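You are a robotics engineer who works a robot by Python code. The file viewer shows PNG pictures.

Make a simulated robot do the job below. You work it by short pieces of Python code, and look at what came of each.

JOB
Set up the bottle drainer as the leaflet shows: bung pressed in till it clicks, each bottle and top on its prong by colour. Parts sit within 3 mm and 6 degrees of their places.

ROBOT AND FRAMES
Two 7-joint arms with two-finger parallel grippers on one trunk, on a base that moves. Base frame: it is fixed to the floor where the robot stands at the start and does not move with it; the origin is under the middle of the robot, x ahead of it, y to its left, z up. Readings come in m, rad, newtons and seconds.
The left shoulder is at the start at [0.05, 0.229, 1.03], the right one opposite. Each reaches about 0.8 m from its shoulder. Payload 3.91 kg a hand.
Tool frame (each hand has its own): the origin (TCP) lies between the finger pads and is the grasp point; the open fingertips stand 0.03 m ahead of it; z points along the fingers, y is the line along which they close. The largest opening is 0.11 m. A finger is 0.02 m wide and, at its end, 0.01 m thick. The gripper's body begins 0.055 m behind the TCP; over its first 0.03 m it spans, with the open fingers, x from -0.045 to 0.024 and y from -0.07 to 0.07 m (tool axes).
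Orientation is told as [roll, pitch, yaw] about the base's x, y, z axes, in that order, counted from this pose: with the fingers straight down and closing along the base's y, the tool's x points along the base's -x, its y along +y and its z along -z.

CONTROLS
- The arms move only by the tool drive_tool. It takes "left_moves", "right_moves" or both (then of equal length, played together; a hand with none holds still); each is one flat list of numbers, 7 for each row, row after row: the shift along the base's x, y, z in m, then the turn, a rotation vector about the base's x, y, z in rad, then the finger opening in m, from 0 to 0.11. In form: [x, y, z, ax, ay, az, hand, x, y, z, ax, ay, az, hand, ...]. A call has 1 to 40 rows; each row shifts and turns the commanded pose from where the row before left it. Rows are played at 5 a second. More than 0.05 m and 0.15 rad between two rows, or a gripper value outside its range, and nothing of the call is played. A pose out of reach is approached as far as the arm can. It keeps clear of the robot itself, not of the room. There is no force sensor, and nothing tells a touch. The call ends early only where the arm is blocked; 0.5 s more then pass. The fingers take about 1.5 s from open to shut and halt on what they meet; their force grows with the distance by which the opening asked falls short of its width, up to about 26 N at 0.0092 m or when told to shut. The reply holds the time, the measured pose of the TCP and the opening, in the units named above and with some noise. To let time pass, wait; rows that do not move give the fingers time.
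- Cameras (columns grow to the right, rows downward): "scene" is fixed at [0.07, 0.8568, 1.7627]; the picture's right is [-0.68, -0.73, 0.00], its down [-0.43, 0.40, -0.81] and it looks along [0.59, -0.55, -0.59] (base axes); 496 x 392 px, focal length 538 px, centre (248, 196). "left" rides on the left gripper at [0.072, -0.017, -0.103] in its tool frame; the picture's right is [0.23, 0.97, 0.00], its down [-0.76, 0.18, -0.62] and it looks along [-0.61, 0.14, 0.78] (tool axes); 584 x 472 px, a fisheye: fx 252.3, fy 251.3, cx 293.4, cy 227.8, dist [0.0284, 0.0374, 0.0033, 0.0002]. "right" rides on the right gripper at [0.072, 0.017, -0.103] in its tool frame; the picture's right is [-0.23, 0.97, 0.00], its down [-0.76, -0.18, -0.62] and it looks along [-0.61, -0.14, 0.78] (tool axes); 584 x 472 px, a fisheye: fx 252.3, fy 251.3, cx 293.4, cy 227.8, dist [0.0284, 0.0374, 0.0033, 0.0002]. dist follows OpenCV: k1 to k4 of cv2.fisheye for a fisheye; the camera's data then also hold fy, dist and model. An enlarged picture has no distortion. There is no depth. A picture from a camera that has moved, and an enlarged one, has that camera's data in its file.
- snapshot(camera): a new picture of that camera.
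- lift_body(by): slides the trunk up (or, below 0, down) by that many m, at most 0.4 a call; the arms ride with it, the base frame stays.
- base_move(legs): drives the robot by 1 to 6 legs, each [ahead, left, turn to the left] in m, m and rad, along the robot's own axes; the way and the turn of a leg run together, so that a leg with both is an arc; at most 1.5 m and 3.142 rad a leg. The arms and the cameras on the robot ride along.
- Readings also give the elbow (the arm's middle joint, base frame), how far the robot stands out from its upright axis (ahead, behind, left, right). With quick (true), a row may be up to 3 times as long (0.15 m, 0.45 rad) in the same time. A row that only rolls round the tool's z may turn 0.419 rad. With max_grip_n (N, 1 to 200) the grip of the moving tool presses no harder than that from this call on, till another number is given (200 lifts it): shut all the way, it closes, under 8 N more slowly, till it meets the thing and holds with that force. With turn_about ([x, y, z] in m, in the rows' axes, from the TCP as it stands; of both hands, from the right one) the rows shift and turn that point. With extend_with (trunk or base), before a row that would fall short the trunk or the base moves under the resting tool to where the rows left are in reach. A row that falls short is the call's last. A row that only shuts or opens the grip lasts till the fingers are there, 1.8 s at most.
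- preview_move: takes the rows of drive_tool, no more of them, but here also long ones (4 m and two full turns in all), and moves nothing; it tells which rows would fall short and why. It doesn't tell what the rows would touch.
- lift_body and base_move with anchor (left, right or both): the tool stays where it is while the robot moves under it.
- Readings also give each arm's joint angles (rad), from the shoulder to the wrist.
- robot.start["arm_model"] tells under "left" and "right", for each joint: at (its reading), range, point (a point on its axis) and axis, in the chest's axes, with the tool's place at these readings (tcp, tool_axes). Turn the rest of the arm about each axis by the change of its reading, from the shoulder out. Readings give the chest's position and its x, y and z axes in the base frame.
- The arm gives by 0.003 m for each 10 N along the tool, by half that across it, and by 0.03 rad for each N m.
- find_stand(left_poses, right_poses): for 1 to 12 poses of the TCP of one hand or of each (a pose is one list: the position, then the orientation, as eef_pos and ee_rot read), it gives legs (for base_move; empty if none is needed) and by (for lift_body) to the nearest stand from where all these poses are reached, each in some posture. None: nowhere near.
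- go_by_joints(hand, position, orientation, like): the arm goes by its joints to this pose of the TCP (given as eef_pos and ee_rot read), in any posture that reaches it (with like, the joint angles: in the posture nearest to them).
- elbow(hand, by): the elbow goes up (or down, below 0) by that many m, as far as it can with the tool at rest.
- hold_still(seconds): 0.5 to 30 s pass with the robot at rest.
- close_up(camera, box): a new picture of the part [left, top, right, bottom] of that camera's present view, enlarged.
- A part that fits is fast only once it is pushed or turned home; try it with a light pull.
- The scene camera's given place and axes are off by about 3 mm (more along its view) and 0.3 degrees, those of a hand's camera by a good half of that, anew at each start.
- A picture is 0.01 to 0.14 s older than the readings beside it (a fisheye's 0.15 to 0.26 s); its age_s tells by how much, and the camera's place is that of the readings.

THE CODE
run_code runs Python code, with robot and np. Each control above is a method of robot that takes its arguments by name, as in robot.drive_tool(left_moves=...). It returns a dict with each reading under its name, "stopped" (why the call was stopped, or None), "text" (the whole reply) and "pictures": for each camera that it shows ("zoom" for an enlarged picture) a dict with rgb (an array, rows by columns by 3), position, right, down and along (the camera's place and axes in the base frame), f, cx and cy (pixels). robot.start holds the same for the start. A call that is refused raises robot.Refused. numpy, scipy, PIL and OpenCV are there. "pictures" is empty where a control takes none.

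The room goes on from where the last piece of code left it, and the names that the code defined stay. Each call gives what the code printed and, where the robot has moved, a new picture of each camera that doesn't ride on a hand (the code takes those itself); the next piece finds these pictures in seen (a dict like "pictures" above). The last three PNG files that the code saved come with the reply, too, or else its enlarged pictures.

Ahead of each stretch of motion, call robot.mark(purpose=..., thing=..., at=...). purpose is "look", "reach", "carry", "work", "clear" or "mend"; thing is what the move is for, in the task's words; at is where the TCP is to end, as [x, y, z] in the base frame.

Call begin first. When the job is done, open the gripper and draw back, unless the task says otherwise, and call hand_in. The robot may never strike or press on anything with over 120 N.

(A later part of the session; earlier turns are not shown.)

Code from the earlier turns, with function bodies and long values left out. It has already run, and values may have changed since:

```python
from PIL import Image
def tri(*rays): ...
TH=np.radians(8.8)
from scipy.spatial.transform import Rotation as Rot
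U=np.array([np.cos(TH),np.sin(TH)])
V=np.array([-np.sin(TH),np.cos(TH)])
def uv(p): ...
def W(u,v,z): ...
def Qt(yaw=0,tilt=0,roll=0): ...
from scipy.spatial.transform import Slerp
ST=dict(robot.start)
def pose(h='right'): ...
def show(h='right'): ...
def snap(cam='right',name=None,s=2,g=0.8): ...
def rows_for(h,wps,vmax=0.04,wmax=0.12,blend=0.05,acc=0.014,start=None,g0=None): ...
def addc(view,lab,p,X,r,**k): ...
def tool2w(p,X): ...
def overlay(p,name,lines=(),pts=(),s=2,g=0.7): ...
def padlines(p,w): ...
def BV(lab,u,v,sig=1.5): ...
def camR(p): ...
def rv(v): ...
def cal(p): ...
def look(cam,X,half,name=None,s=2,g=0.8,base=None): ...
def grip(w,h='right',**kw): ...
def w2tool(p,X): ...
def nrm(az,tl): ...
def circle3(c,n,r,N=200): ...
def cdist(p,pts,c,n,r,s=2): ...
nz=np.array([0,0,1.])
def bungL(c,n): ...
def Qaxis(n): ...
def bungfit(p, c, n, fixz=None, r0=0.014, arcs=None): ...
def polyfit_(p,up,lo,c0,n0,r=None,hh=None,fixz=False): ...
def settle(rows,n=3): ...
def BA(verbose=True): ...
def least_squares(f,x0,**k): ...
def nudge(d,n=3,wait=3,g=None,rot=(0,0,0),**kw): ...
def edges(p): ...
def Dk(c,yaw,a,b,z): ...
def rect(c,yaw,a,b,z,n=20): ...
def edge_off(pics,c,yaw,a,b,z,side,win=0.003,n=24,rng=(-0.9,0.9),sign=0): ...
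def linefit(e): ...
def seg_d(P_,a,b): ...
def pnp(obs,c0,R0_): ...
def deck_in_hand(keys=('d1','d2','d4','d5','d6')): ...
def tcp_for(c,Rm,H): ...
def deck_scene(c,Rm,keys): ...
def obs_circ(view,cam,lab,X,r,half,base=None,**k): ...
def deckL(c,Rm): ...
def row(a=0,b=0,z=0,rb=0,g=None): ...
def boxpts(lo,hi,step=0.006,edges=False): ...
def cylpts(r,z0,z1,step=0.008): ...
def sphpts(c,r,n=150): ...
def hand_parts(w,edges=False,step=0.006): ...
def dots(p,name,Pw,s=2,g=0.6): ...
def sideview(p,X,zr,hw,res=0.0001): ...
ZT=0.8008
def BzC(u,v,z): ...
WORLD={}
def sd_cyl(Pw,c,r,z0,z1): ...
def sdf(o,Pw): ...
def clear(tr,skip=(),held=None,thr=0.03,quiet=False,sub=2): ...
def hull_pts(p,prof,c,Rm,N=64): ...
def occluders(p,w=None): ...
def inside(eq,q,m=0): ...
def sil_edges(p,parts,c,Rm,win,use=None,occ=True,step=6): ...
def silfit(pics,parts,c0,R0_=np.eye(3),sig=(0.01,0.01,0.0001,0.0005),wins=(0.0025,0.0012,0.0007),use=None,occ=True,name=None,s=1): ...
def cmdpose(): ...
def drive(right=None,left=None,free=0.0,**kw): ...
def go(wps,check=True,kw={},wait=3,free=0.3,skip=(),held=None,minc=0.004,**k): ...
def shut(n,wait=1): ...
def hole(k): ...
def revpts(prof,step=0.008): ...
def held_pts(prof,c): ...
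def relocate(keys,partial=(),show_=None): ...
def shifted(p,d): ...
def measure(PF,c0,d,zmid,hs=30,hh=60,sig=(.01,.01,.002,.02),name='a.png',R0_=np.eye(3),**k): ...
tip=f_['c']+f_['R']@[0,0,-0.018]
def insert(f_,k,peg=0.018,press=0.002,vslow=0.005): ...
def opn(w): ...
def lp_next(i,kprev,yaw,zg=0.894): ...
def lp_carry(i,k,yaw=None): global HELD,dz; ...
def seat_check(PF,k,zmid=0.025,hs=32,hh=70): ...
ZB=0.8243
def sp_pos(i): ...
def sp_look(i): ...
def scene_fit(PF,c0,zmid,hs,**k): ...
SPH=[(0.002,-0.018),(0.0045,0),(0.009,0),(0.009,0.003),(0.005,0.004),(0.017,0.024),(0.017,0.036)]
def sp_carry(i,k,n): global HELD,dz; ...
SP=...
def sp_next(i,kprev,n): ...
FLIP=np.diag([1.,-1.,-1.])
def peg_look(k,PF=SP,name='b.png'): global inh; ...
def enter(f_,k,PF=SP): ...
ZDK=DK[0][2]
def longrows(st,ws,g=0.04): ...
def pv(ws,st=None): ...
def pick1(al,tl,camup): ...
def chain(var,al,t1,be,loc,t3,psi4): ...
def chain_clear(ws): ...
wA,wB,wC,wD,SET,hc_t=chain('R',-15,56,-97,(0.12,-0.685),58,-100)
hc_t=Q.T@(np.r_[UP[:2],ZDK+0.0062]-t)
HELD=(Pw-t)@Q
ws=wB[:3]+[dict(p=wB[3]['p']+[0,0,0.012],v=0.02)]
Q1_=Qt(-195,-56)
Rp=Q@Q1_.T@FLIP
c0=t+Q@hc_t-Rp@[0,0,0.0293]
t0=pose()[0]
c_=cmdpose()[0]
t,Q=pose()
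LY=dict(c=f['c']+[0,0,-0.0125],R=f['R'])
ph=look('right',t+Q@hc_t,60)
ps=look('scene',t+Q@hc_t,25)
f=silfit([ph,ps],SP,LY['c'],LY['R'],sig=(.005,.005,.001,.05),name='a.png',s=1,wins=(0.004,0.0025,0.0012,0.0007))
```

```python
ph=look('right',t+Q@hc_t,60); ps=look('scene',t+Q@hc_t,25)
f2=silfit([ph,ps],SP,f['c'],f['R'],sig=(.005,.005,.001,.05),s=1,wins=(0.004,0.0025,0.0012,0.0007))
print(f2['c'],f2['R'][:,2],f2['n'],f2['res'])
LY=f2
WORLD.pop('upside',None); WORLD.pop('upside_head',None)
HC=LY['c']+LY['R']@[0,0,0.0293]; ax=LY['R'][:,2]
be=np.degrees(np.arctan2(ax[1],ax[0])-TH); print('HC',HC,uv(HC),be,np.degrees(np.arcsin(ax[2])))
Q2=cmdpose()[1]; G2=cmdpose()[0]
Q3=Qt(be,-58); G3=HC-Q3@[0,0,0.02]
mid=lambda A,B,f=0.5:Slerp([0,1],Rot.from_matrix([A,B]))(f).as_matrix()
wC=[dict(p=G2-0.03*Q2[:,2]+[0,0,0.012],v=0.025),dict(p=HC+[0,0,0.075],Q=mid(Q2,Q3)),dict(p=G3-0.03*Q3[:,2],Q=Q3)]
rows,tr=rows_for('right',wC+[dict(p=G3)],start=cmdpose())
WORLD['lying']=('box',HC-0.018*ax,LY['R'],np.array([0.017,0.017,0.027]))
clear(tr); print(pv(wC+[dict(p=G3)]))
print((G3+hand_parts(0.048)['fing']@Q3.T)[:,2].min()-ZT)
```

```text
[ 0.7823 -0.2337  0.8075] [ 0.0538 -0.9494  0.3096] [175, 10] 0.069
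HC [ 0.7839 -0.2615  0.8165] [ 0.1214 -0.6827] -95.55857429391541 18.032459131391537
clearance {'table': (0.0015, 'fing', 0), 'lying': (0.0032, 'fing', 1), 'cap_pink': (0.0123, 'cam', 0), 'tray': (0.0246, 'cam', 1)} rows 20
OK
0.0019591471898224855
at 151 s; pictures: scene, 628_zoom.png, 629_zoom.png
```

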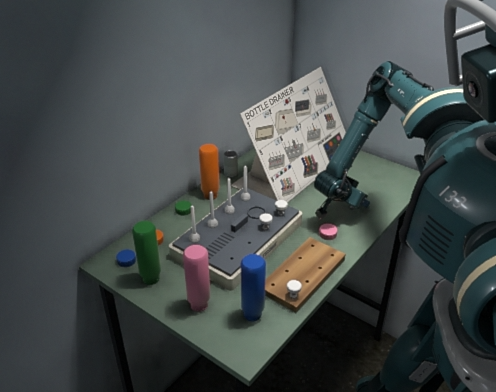

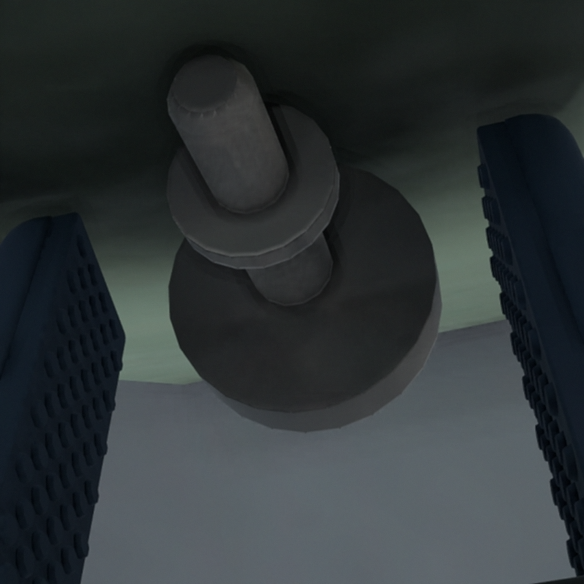

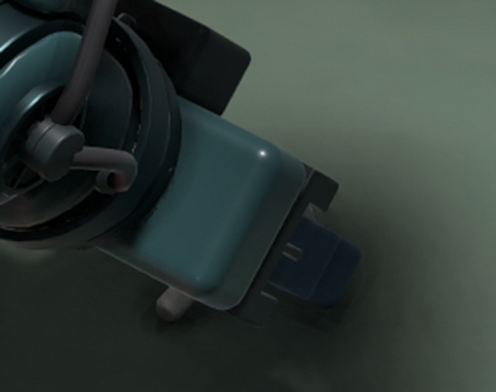

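```python
robot.mark(purpose='mend',thing='short prong',at=list(map(float,G3)))
go(wC,skip=('table',),minc=0.002)
show(); t,Q=pose()
ph=look('right',HC,50); ps=look('scene',HC-0.015*ax,20)
f=silfit([ph,ps],SP,LY['c'],LY['R'],sig=(.005,.005,.002,.05),name='a.png',s=1,wins=(0.004,0.0025,0.0012,0.0007))
print(f['c'],f['R'][:,2],f['n'],f['res'],f['grow'])
```

```text
clearance {'lying': (0.0032, 'fing', 1), 'cap_pink': (0.0123, 'cam', 0)} rows 19
right t 155.4 p [ 0.7855 -0.3043  0.8427] uv [ 0.1165 -0.7253] rpy [-0.003  1.009 -1.517] w 0.048 q [ 2.54  2.21 -2.58  0.51 -0.98  1.77 -2.37] elb [-0.072 -0.69   1.095] chest [0.2842, 0.0746, 1.2511]
[ 0.7814 -0.2358  0.8093] [ 0.0374 -0.9606  0.2755] [173, 97] 0.14 0.14
at 155 s; pictures: scene, a.png
```

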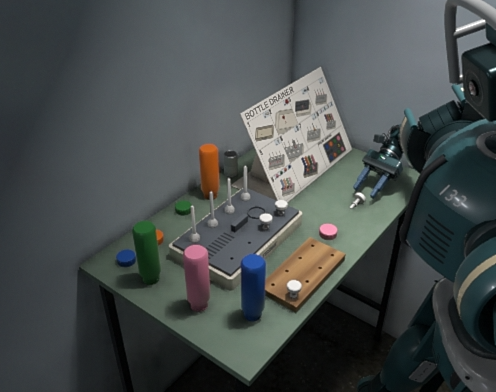

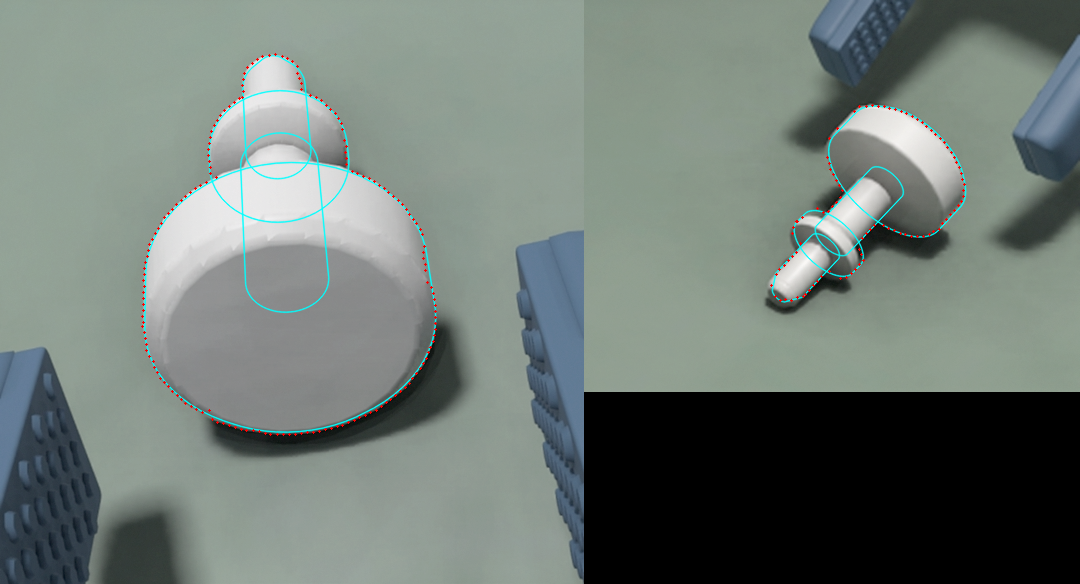

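```python
fh=silfit([ph],SP,f['c'],f['R'],sig=(.003,.003,.002,.05),s=1)
fs=silfit([ps],SP,f['c'],f['R'],sig=(.003,.003,.002,.05),s=1)
for x in (fh,fs): print(x['c'],x['R'][:,2],x['n'],x['res'],x['grow'],'head',x['c']+x['R']@[0,0,0.0293])
HC=fh['c']+fh['R']@[0,0,0.0293]; HC=0.5*(HC+f['c']+f['R']@[0,0,0.0293])
G3=HC-Q3@[0,0,0.019]
print('fing clear',(G3+hand_parts(0.048)['fing']@Q3.T)[:,2].min()-ZT)
G3[2]+=max(0,0.002-((G3+hand_parts(0.048)['fing']@Q3.T)[:,2].min()-ZT))
G3c=G3+(cmdpose()[0]-pose()[0])
go([dict(p=G3c,v=0.012)],skip=('table','lying'),wait=2)
show(); print('hc in tool',pose()[1].T@(HC-pose()[0]))
shut(7)
show(); t,Q=pose()
ph=look('right',HC,50); ps=look('scene',HC-0.015*ax,20)
f=silfit([ph,ps],SP,f['c'],f['R'],sig=(.005,.005,.002,.05),name='a.png',s=1)
print(f['c'],f['R'][:,2],f['n'],f['res'],f['grow'],'in hand',Q.T@(f['c']-t),Q.T@f['R'][:,2])
```

```text
[ 0.7818 -0.2379  0.8125] [ 0.0406 -0.9603  0.2759] [176] 0.073 -0.25 head [ 0.783  -0.2661  0.8206]
[ 0.7814 -0.2351  0.8093] [ 0.0414 -0.9541  0.2967] [96] 0.09 0.09 head [ 0.7827 -0.2631  0.818 ]
fing clear 0.0038920101008087515
clearance {} rows 3
right t 156.6 p [ 0.7838 -0.2808  0.8292] uv [ 0.1184 -0.7018] rpy [ 0.009  1.011 -1.506] w 0.048 q [ 2.55  2.3  -2.46  0.64 -1.11  1.73 -2.3 ] elb [-0.091 -0.682  1.079] chest [0.2842, 0.0746, 1.2506]
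hc in tool [-0.0002 -0.0002  0.0188]
right t 158.1 p [ 0.7837 -0.2807  0.8292] uv [ 0.1183 -0.7017] rpy [ 0.009  1.011 -1.506] w 0.033 q [ 2.55  2.3  -2.46  0.64 -1.11  1.73 -2.3 ] elb [-0.091 -0.682  1.079] chest [0.2841, 0.0746, 1.2506]
[ 0.7815 -0.235   0.8093] [ 0.0455 -0.9587  0.2806] [136, 54] 0.094 0.11 in hand [0.0074 0.0003 0.0493] [-0.2718 -0.008  -0.9623]
at 158 s; pictures: scene, a.png
```

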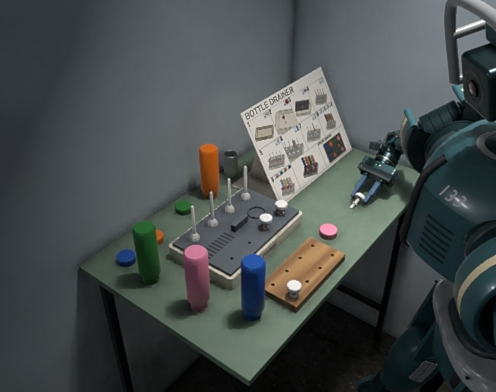

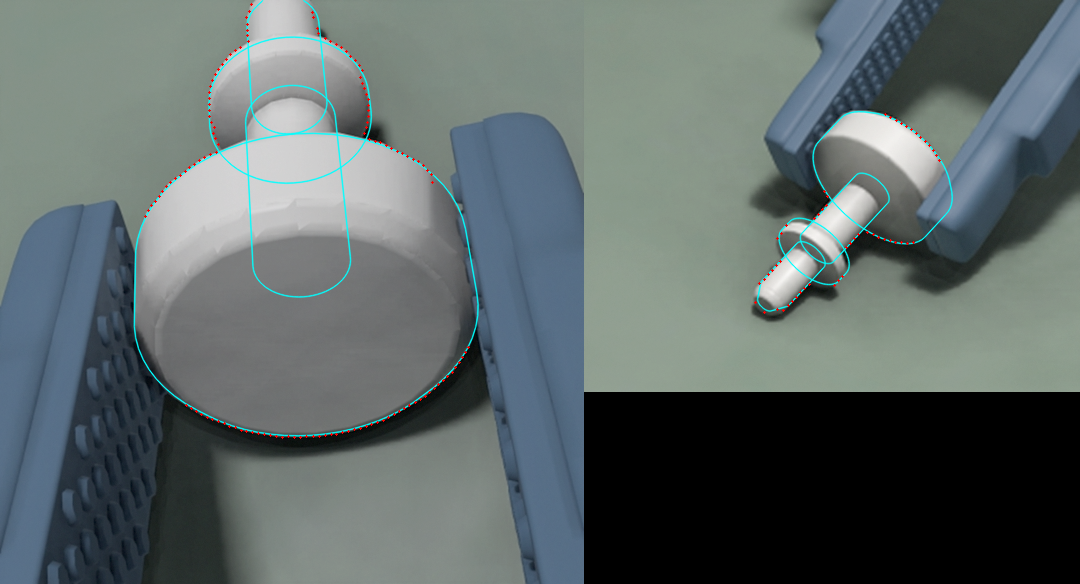

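```python
inh=Q.T@(f['c']-t); axh=Q.T@f['R'][:,2]
WORLD.pop('lying',None)
HELD=(f['c']+revpts(SPH)@f['R'].T-t)@Q
Q4=Qt(-102,np.degrees(np.arcsin(-axh[0])))
H=hole('d5'); G4=H+[0,0,0.018+0.006]-Q4@inh
wD=[dict(p=t+[0,0,0.06],v=0.025),dict(p=W(0.16,-0.46,0.96),Q=mid(Q,Q4)),dict(p=G4+[0,0,0.04],Q=Q4),dict(p=G4,v=0.015)]
robot.mark(purpose='carry',thing='short prong',at=list(map(float,G4-[0,0,0.024])))
go(wD,held=HELD,skip=('table',),minc=0.003)
show()
f_=peg_look('d5')
```

```text
clearance {'tray': (0.0067, 'held', 18)} rows 18
right t 162.4 p [0.8355 0.1463 0.9221] uv [ 0.2349 -0.2876] rpy [-0.005 -0.274 -1.628] w 0.0329 q [ 1.63  0.85 -2.12  1.56 -1.53  1.34 -0.05] elb [ 0.159 -0.49   1.249] chest [0.2842, 0.0746, 1.248]
hole seen off by [ 0.68  0.67 -0.  ] res 0.04
tip-hole [-0.75 -1.21  5.17] tilt [ 0.11 -0.48] [35, 114] 0.112 in hand [ 0.0063 -0.      0.0509]
at 162 s; pictures: scene, b.png
```

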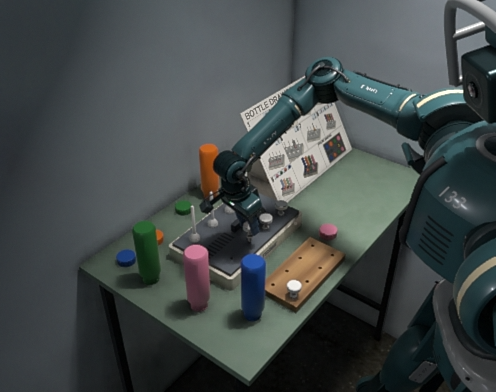

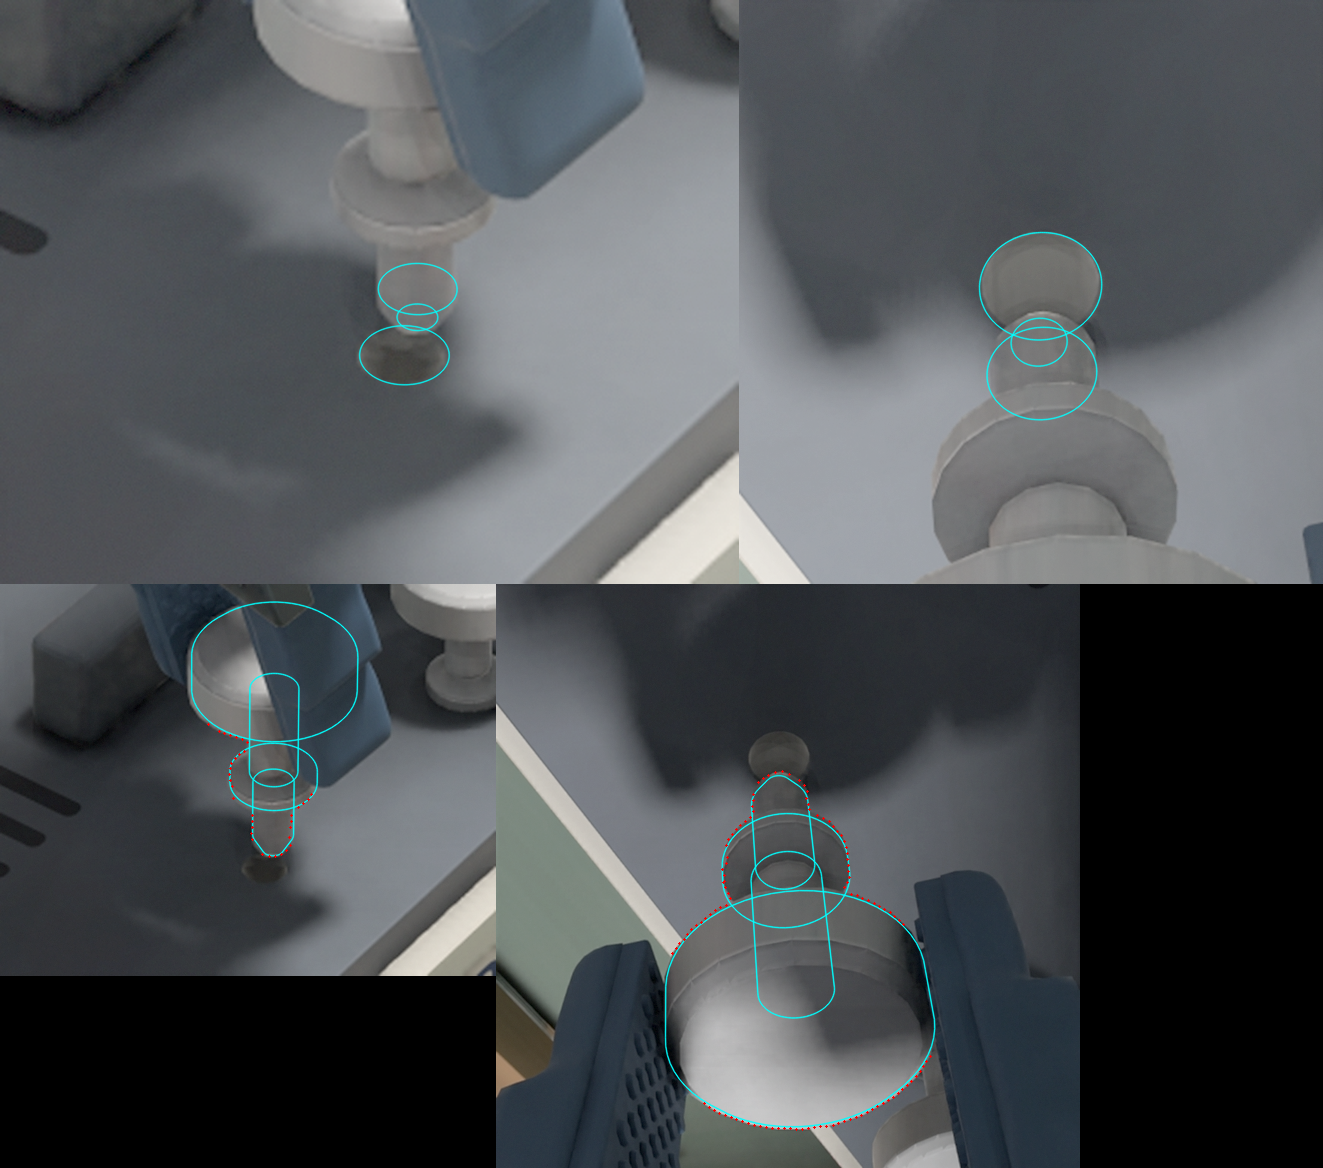

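```python
robot.mark(purpose='work',thing='short prong',at=list(map(float,G4-[0,0,0.024])))
enter(f_,'d5'); show()
```

```text
went -12.0 of -11.7 depth 6.5 base-hole [-0.53  0.31 11.5 ] tilt [ 0.29 -0.91] [35, 110] 0.1
seated: base-hole [0.73 0.31 0.88] tilt [ 0.3  -0.71] [34, 110] 0.101 short [0.6 0.6 2.2]
right t 165.2 p [0.836  0.1474 0.9001] uv [ 0.2355 -0.2866] rpy [-0.005 -0.274 -1.628] w 0.0329 q [ 1.57  0.82 -2.12  1.52 -1.55  1.3  -0.05] elb [ 0.161 -0.476  1.239] chest [0.2837, 0.0745, 1.2481]
at 165 s; pictures: scene, a.png, b.png
```

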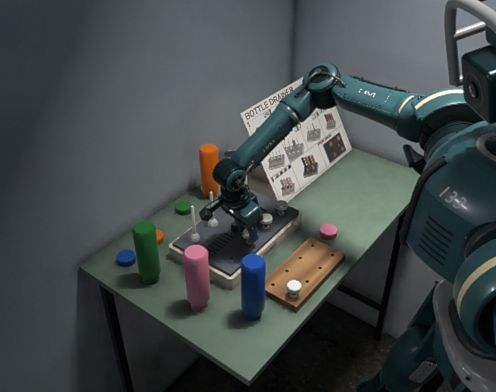

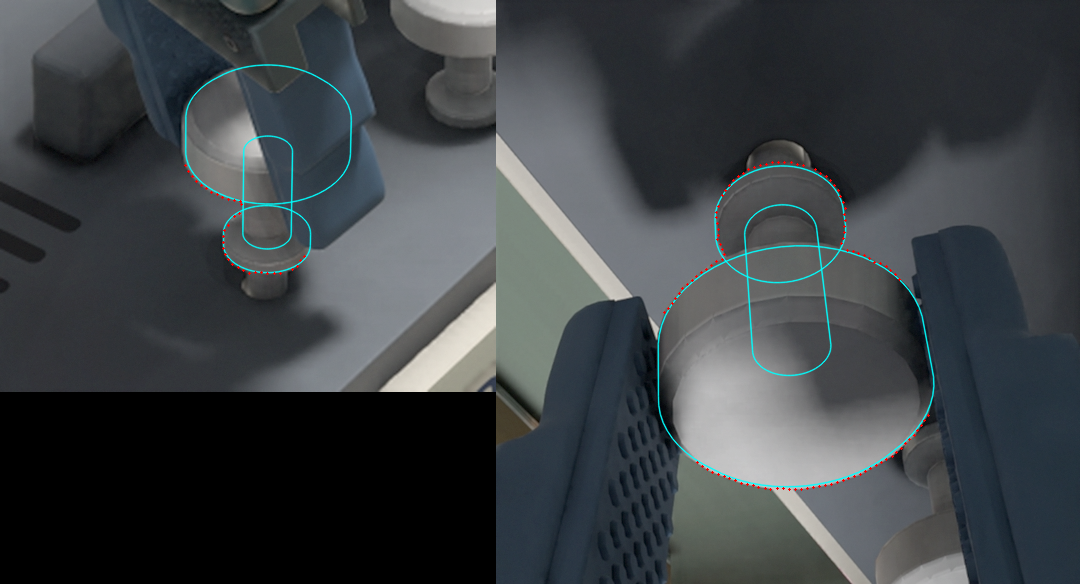

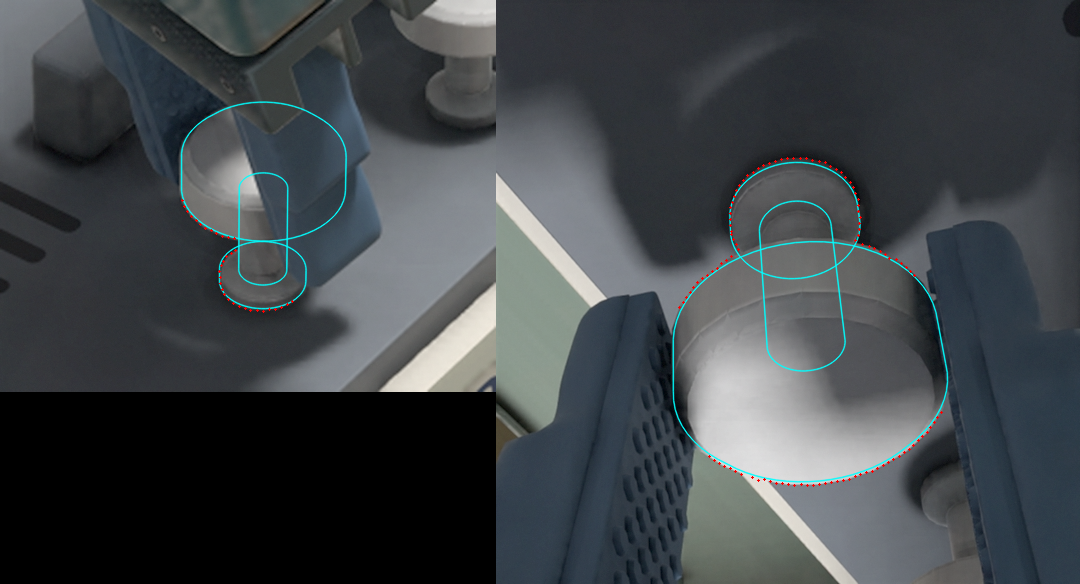

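```python
print(WORLD)
S0=sp_pos(0); print(S0,uv(S0),uv(hole('d4')))
```

```text
{'bot_orange': ('cyl', array([1.1085, 0.0417]), 0.028, 0.8008, 0.971), 'bot_green': ('cyl', array([0.9397, 0.3751]), 0.028, 0.8008, 0.971), 'bot_pink': ('cyl', array([0.7908, 0.3428]), 0.028, 0.8008, 0.971), 'bot_blue': ('cyl', array([0.6826, 0.271 ]), 0.028, 0.8008, 0.971), 'cup': ('cyl', array([ 1.1599, -0.0853]), 0.021, 0.8008, 0.876), 'cap_green': ('cyl', array([1.1106, 0.1444]), 0.025, 0.8008, 0.8195), 'cap_blue': ('cyl', array([1.039, 0.385]), 0.025, 0.8008, 0.8195), 'cap_pink': ('cyl', array([ 0.7521, -0.0805]), 0.025, 0.8008, 0.8195), 'cap_orange': ('cyl', array([1.0563, 0.2837]), 0.025, 0.8008, 0.8195), 's0': ('cyl', array([0.6446, 0.1743]), 0.017, 0.823, 0.859), 'tray': ('box', array([0.9057, 0.1142, 0.824 ]), array([[ 0.983 , -0.1836,  0.    ],
       [ 0.1836,  0.983 ,  0.    ],
       [ 0.    ,  0.    ,  1.    ]]), array([0.105, 0.166, 0.024])), 'block': ('box', array([0.6876, 0.0896, 0.812 ]), array([[ 0.9882, -0.153 ,  0.    ],
       [ 0.153 ,  0.9882,  0.    ],
       [ 0.    ,  0.    ,  1.    ]]), array([0.054 , 0.115 , 0.0115])), 'leaflet': ('box', array([ 1.0279, -0.2625,  0.9305]), array([[ 0.8542, -0.153 ,  0.4969],
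       [ 0.1322,  0.9882,  0.0769],
       [-0.5028,  0.    ,  0.8644]]), array([0.003, 0.209, 0.153])), 'wall': ('box', array([1.2708, 0.1   , 1.    ]), array([[ 0.9882, -0.153 ,  0.    ],
       [ 0.153 ,  0.9882,  0.    ],
       [ 0.    ,  0.    ,  1.    ]]), array([0.1, 1.2, 1.2])), 'rwall': ('box', array([ 0.7216, -0.6529,  1.    ]), array([[ 0.9882, -0.153 ,  0.    ],
       [ 0.153 ,  0.9882,  0.    ],
       [ 0.    ,  0.    ,  1.    ]]), array([1.2, 0.1, 1.2])), 'table': ('box', array([ 0.9028, -0.0329,  0.7888]), array([[ 0.9882, -0.153 ,  0.    ],
       [ 0.153 ,  0.9882,  0.    ],
       [ 0.    ,  0.    ,  1.    ]]), array([0.274, 0.475, 0.012])), 'handle': ('box', array([0.9002, 0.114 , 0.8591]), array([[ 0.9829, -0.184 ,  0.    ],
       [ 0.184 ,  0.9829,  0.    ],
       [ 0.    ,  0.    ,  1.    ]]), array([0.008, 0.03 , 0.011])), 'Ld0': ('prong', array([0.9407, 0.2347]), np.float64(0.8486666244280191)), 'Ld1': ('prong', array([0.9544, 0.162 ]), np.float64(0.8486666244280191)), 'Ld2': ('prong', array([0.9681, 0.0893]), np.float64(0.8486666244280191)), 'Ld3': ('prong', array([0.9818, 0.0165]), np.float64(0.8486666244280191)), 'Ld7': ('cyl', array([ 0.8619, -0.006 ]), 0.017, np.float64(0.8486666244280191), np.float64(0.8846666244280191)), 'Ld6': ('cyl', array([0.8482, 0.0667]), 0.017, np.float64(0.8486666244280191), np.float64(0.8846666244280191))}
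[0.6449 0.1745] [ 0.0508 -0.2305] [ 0.2304 -0.2203]
at 165 s; pictures: none, as the robot has not moved
```

```python
WORLD['Ld5']=('cyl',hole('d5')[:2],0.017,ZDK,ZDK+0.036)
def clr1(p,Q,g,skip=(),held=None,thr=0.04):
    o=clear((np.array([p]),np.array([Q]),np.array([g])),skip=skip,held=held,thr=thr,quiet=True)
    return sorted([(v[0],k,v[1]) for k,v in o.items()])[:3]
H=hole('d4')
for tl in (0,10,-10):
  for yaw in (-50,-65,-80,-95,-110,-125,-140,-155,-170):
    Q_=Qt(yaw,tl); hc=np.array([0,0,0.019])
    a=np.r_[S0,ZB+0.0293]-Q_@hc; b=H+[0,0,0.0293]-Q_@hc
    print(tl,yaw,'pick',clr1(a,Q_,0.047,('s0','block','table'))[:1],'place',clr1(b,Q_,0.047,('tray',))[:2])
```

```text
0 -50 pick [(0.0159, 'bot_blue', 'palm')] place [(0.032, 'Ld5', 'fing'), (0.0347, 'bot_pink', 'cam')]
0 -65 pick [(0.0182, 'bot_blue', 'palm')] place [(0.029, 'bot_pink', 'cam')]
0 -80 pick [(0.0079, 'bot_blue', 'cam')] place [(0.029, 'bot_pink', 'cam')]
0 -95 pick [(-0.0054, 'bot_blue', 'cam')] place [(0.0333, 'bot_pink', 'cam')]
0 -110 pick [(-0.0054, 'bot_blue', 'cam')] place []
0 -125 pick [(-0.004, 'bot_blue', 'cam')] place [(0.0328, 'Ld5', 'fing')]
0 -140 pick [(0.0149, 'bot_blue', 'cam')] place [(0.0242, 'Ld5', 'fing')]
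0 -155 pick [(0.0331, 'bot_blue', 'palm')] place [(0.0187, 'Ld5', 'fing')]
0 -170 pick [(0.0211, 'bot_blue', 'palm')] place [(0.0183, 'Ld5', 'fing')]
10 -50 pick [(0.0144, 'bot_blue', 'palm')] place [(0.0216, 'bot_pink', 'cam'), (0.0309, 'Ld5', 'fing')]
10 -65 pick [(0.0056, 'bot_blue', 'palm')] place [(0.0066, 'bot_pink', 'cam'), (0.0393, 'Ld5', 'fing')]
10 -80 pick [(0.009, 'bot_blue', 'palm')] place [(0.0049, 'bot_pink', 'cam')]
10 -95 pick [(-0.0138, 'bot_blue', 'cam')] place [(0.0119, 'bot_pink', 'cam')]
10 -110 pick [(-0.0215, 'bot_blue', 'cam')] place [(0.0359, 'bot_pink', 'cam'), (0.0399, 'Ld5', 'fing')]
10 -125 pick [(-0.0137, 'bot_blue', 'cam')] place [(0.0316, 'Ld5', 'fing')]
10 -140 pick [(0.0101, 'bot_blue', 'cam')] place [(0.0247, 'Ld5', 'fing'), (0.0375, 'bot_pink', 'palm')]
10 -155 pick [(0.0131, 'bot_blue', 'palm')] place [(0.0202, 'Ld5', 'fing'), (0.0245, 'Ld0', 'cam')]
10 -170 pick [(0.0051, 'bot_blue', 'palm')] place [(0.0188, 'Ld5', 'fing'), (0.0218, 'Ld0', 'cam')]
-10 -50 pick [(0.0209, 'bot_blue', 'palm')] place [(0.0301, 'Ld5', 'fing')]
-10 -65 pick [(0.0277, 'bot_blue', 'cam')] place [(0.0393, 'Ld5', 'fing')]
-10 -80 pick [(0.0158, 'bot_blue', 'cam')] place []
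-10 -95 pick [(0.0123, 'bot_blue', 'cam')] place []
-10 -110 pick [(0.0144, 'bot_blue', 'cam')] place [(0.04, 'Ld5', 'fing')]
-10 -125 pick [(0.0162, 'bot_blue', 'cam')] place [(0.0309, 'Ld5', 'fing')]
-10 -140 pick [(0.0263, 'bot_blue', 'cam')] place [(0.0224, 'Ld5', 'fing')]
-10 -155 pick [] place [(0.0174, 'Ld5', 'fing')]
-10 -170 pick [(0.033, 'bot_blue', 'palm')] place [(0.0179, 'Ld5', 'fing')]
at 165 s; pictures: none, as the robot has not moved
```

```python
p,Q=cmdpose()
robot.mark(purpose='clear',thing='short prong',at=[float(p[0]),float(p[1]),0.945])
opn(0.047)
robot.mark(purpose='reach',thing='last short prong',at=[float(S0[0]),float(S0[1]),ZB+0.048])
Qp=Qt(-65,0)
go([dict(p=p-0.04*Q[:,2],v=0.025),dict(p=W(0.13,-0.28,0.945),Q=mid(Q,Qp,0.75)),dict(p=np.r_[S0,0.925],Q=Qp),dict(p=np.r_[S0,ZB+0.048],v=0.02)],blend=0.03)
show(); e=sp_look(0)
fs=silfit([look('scene',hole('d5')+[0,0,0.02],20)],SP[:3],hole('d5'),name='b.png',s=2); print((fs['c']-hole('d5'))*1e3,fs['n'],fs['res'])
```

```text
clearance {'Ld5': (0.006, 'fing', 0), 's0': (0.0063, 'fing', 12)} rows 13
right t 169.1 p [0.6446 0.1758 0.8723] uv [ 0.0507 -0.2293] rpy [ 0.     0.003 -0.983] w 0.0469 q [ 1.49  0.76 -2.17  2.1  -1.99  1.05  0.07] elb [ 0.159 -0.461  1.224] chest [0.2852, 0.0746, 1.2493]
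prong in tool [-0.0008 -0.0002  0.0481] [164] 0.119
[ 2.0277 -1.166   0.0004] [88] 0.11
at 169 s; pictures: scene, a.png, b.png
```

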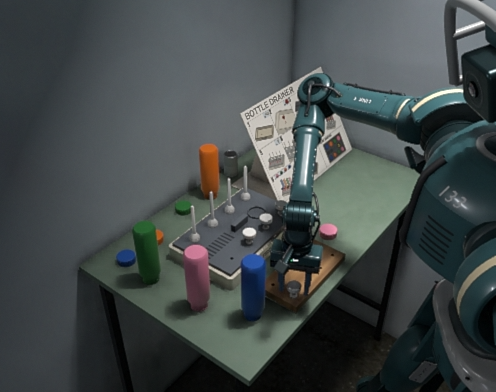

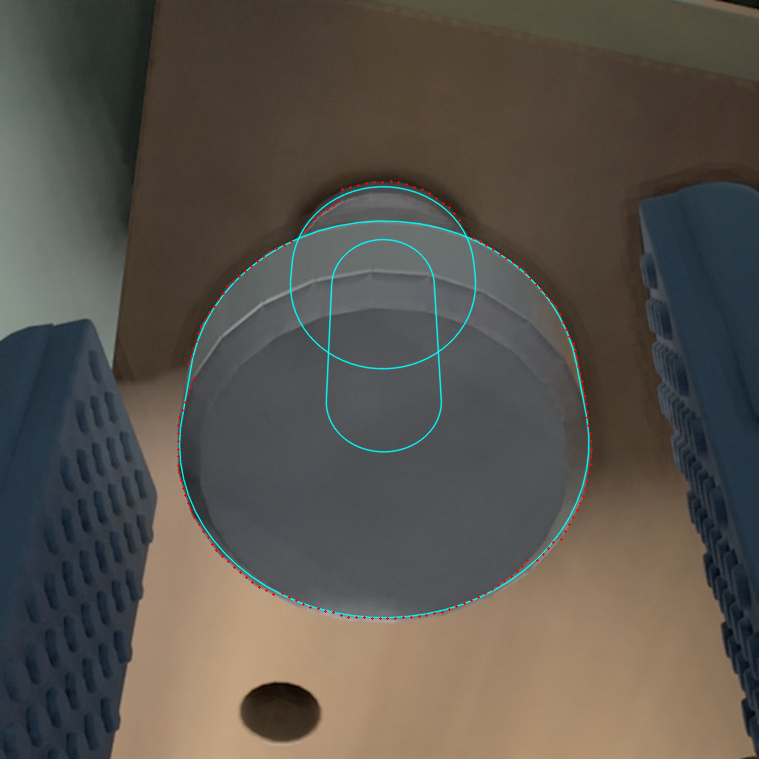

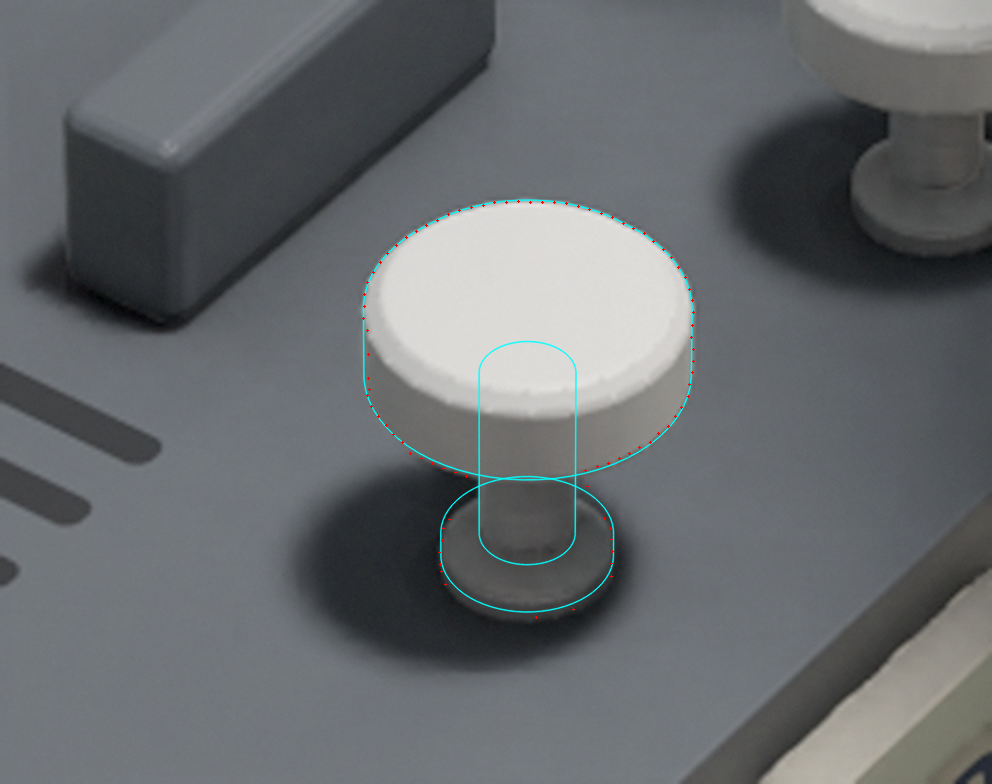

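```python
ims=[]
for k in ('d5','d6','d7'):
    ps=look('scene',hole(k)+[0,0,0.02],20)
    fs=silfit([ps],SP[:3],hole(k),s=1,sig=(0.0005,0.0005,0.003,0.05)); print(k,(fs['c']-hole(k))*1e3,np.degrees(fs['R'][:2,2]),fs['n'],fs['res']); 
    fs2=silfit([ps],SP[:3],hole(k),s=1); print('   ',(fs2['c']-hole(k))*1e3)
    ims.append(overlay(ps,None,[circle3(hole(k),nz,0.009),circle3(hole(k)+[0,0,0.003],nz,0.009),circle3(hole(k)+[0,0,0.0355],nz,0.015)],s=1.2,g=0.5))
Image.fromarray(np.hstack(ims)).save('a.png')
_=snap('right','b.png')
```

```text
d5 [0.0271 0.714  1.0369] [ 2.379  -2.3414] [100] 0.127
    [ 2.0563 -1.2     0.0003]
d6 [0.6385 0.0564 0.2682] [ 0.6301 -1.8447] [81] 0.117
    [ 1.3148 -1.0223  0.0006]
numpy/_core/fromnumeric.py:3860: RuntimeWarning: Mean of empty slice.
  return _methods._mean(a, axis=axis, dtype=dtype,
numpy/_core/_methods.py:144: RuntimeWarning: invalid value encountered in scalar divide
  ret = ret.dtype.type(ret / rcount)
d7 [0. 0. 0.] [0. 0.] [0] nan
    [0. 0. 0.]
at 169 s; pictures: a.png, b.png
```

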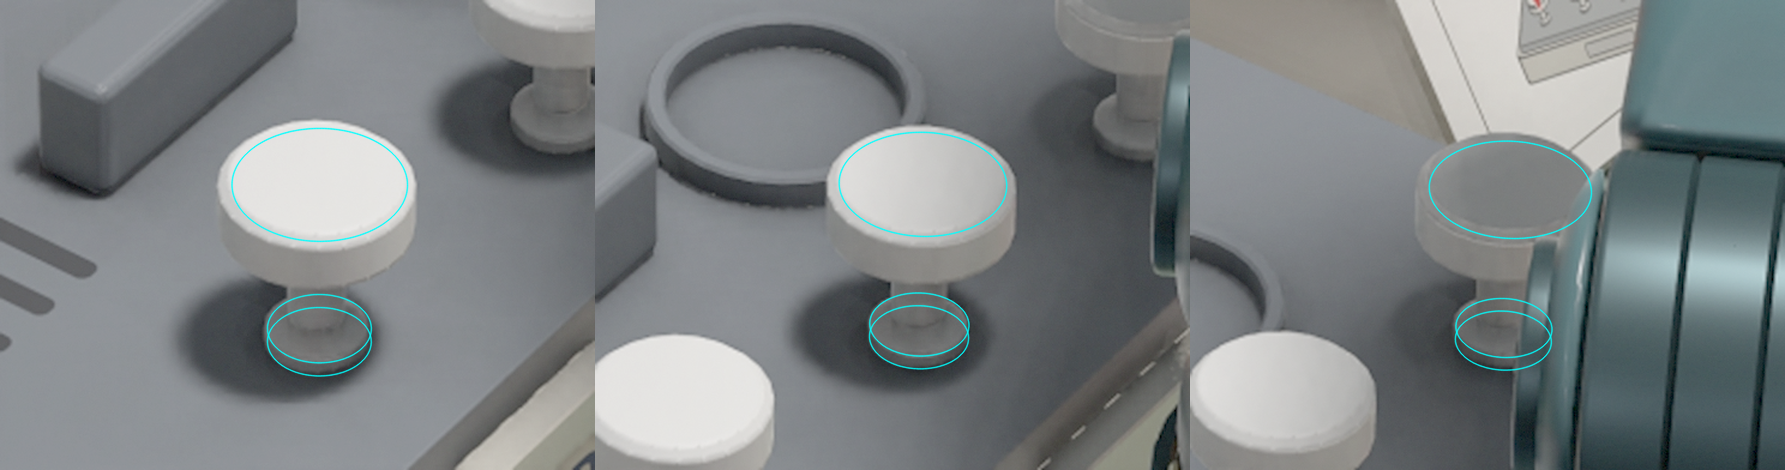

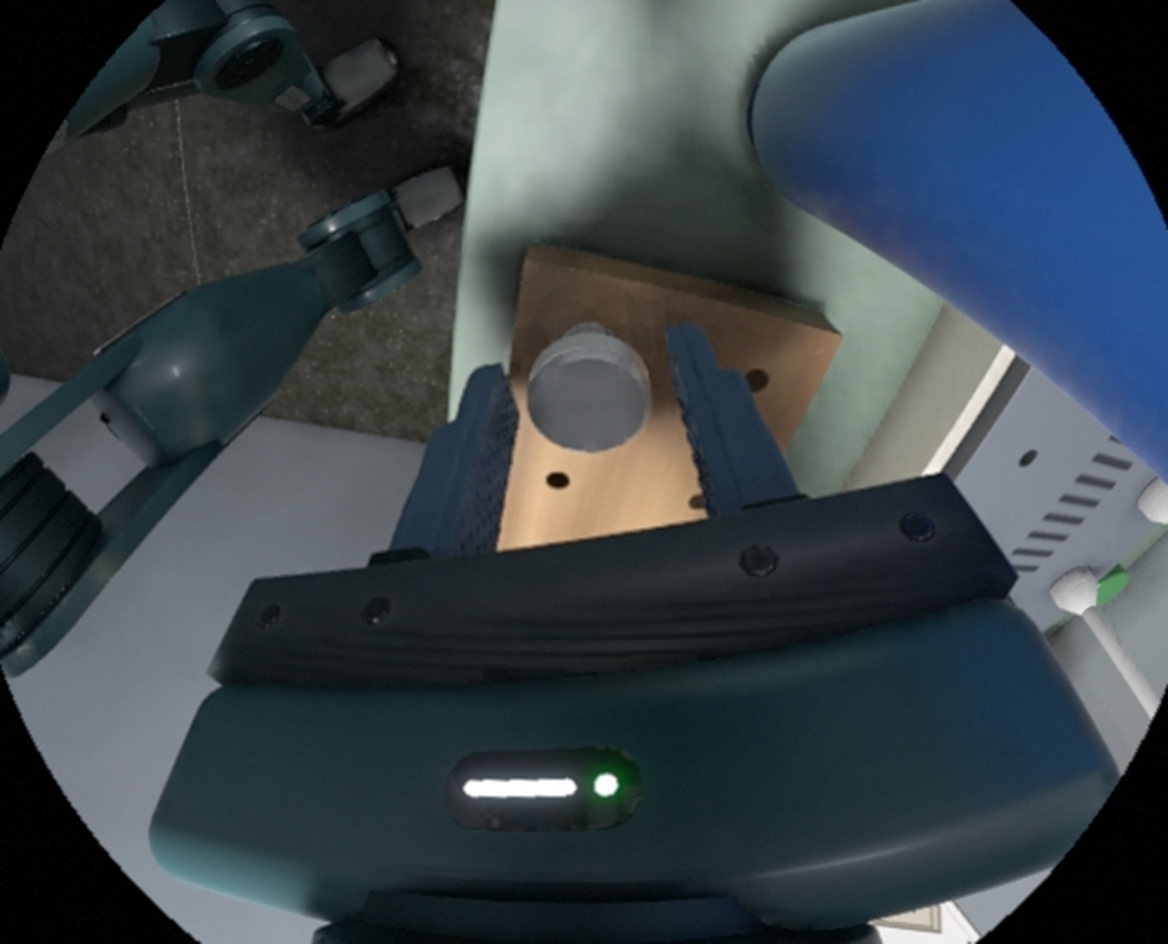

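```python
shut(7); show()
if not 0.03<ST['right_gripper_width']<0.036: raise RuntimeError('grip')
t,Q=pose(); inh=np.array([0,0,t[2]-ZB]); HELD=held_pts(SPH,np.r_[S0,ZB]); WORLD.pop('s0')
p,Q=cmdpose(); H=hole('d4'); Q4=Qt(-105,0); G4=H+[0,0,0.018+0.006]-Q4@inh
robot.mark(purpose='carry',thing='last short prong',at=list(map(float,G4-[0,0,0.024])))
go([dict(p=p+[0,0,0.028],v=0.018,b=0.004),dict(p=p+np.r_[0.02*U-0.012*V,0.075],b=0.03),dict(p=W(0.16,-0.24,0.955),Q=Qt(-75,0),b=0.04),dict(p=G4+[0,0,0.025],Q=Q4,b=0.02),dict(p=G4,v=0.015)],held=HELD,skip=('block','table')); show()
f_=peg_look('d4')
```

```text
right t 170.7 p [0.6446 0.1758 0.8723] uv [ 0.0507 -0.2293] rpy [ 0.     0.003 -0.983] w 0.0331 q [ 1.49  0.76 -2.17  2.1  -1.99  1.05  0.07] elb [ 0.159 -0.466  1.219] chest [0.2852, 0.0746, 1.2493]
clearance {'tray': (0.0067, 'held', 13)} rows 13
right t 174.0 p [0.8212 0.2117 0.92  ] uv [ 0.2307 -0.2208] rpy [ 0.001 -0.002 -1.674] w 0.0331 q [ 1.58  0.83 -2.04  1.59 -1.57  1.12  0.06] elb [ 0.16  -0.48   1.242] chest [0.2848, 0.0744, 1.2502]
hole seen off by [ 0.54 -0.22 -0.  ] res 0.04
tip-hole [-0.34 -0.46  5.56] tilt [-0.07 -0.73] [46, 97] 0.125 in hand [-0.0003 -0.      0.0478]
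at 174 s; pictures: scene, b.png
```

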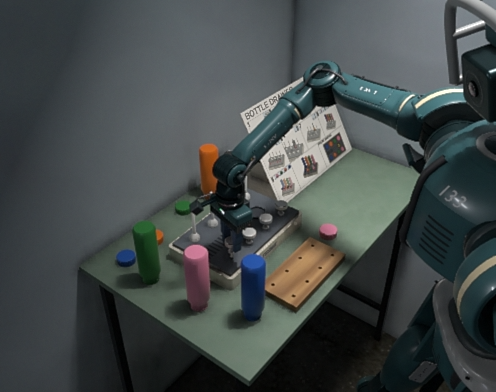

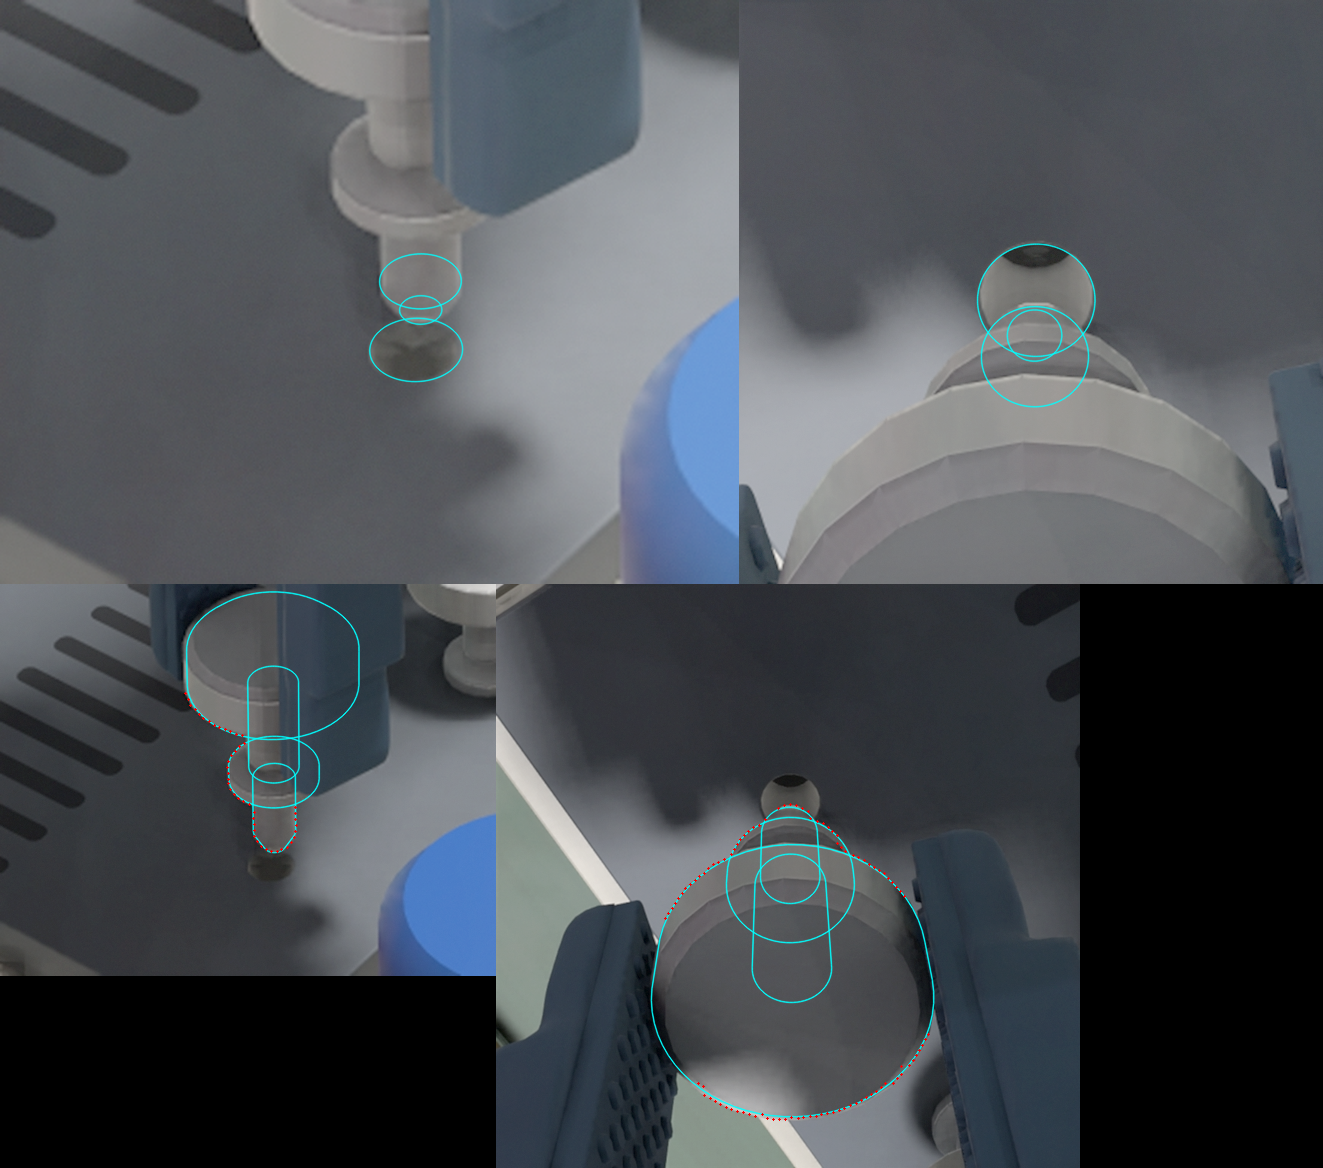

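```python
robot.mark(purpose='work',thing='last short prong',at=list(map(float,G4-[0,0,0.024])))
enter(f_,'d4'); show()
```

```text
went -11.3 of -12.1 depth 6.1 base-hole [ 0.33 -0.09 11.86] tilt [ 0.07 -1.43] [35, 95] 0.121
seated: base-hole [-0.85  0.79  1.36] tilt [ 2.61 -0.01] [30, 87] 0.109 short [-0.   0.9  1.4]
right t 176.8 p [0.8212 0.2133 0.897 ] uv [ 0.231  -0.2192] rpy [ 0.001  0.    -1.674] w 0.0331 q [ 1.53  0.8  -2.06  1.55 -1.59  1.06  0.06] elb [ 0.161 -0.473  1.234] chest [0.2852, 0.0747, 1.2517]
at 177 s; pictures: scene, a.png, b.png
```

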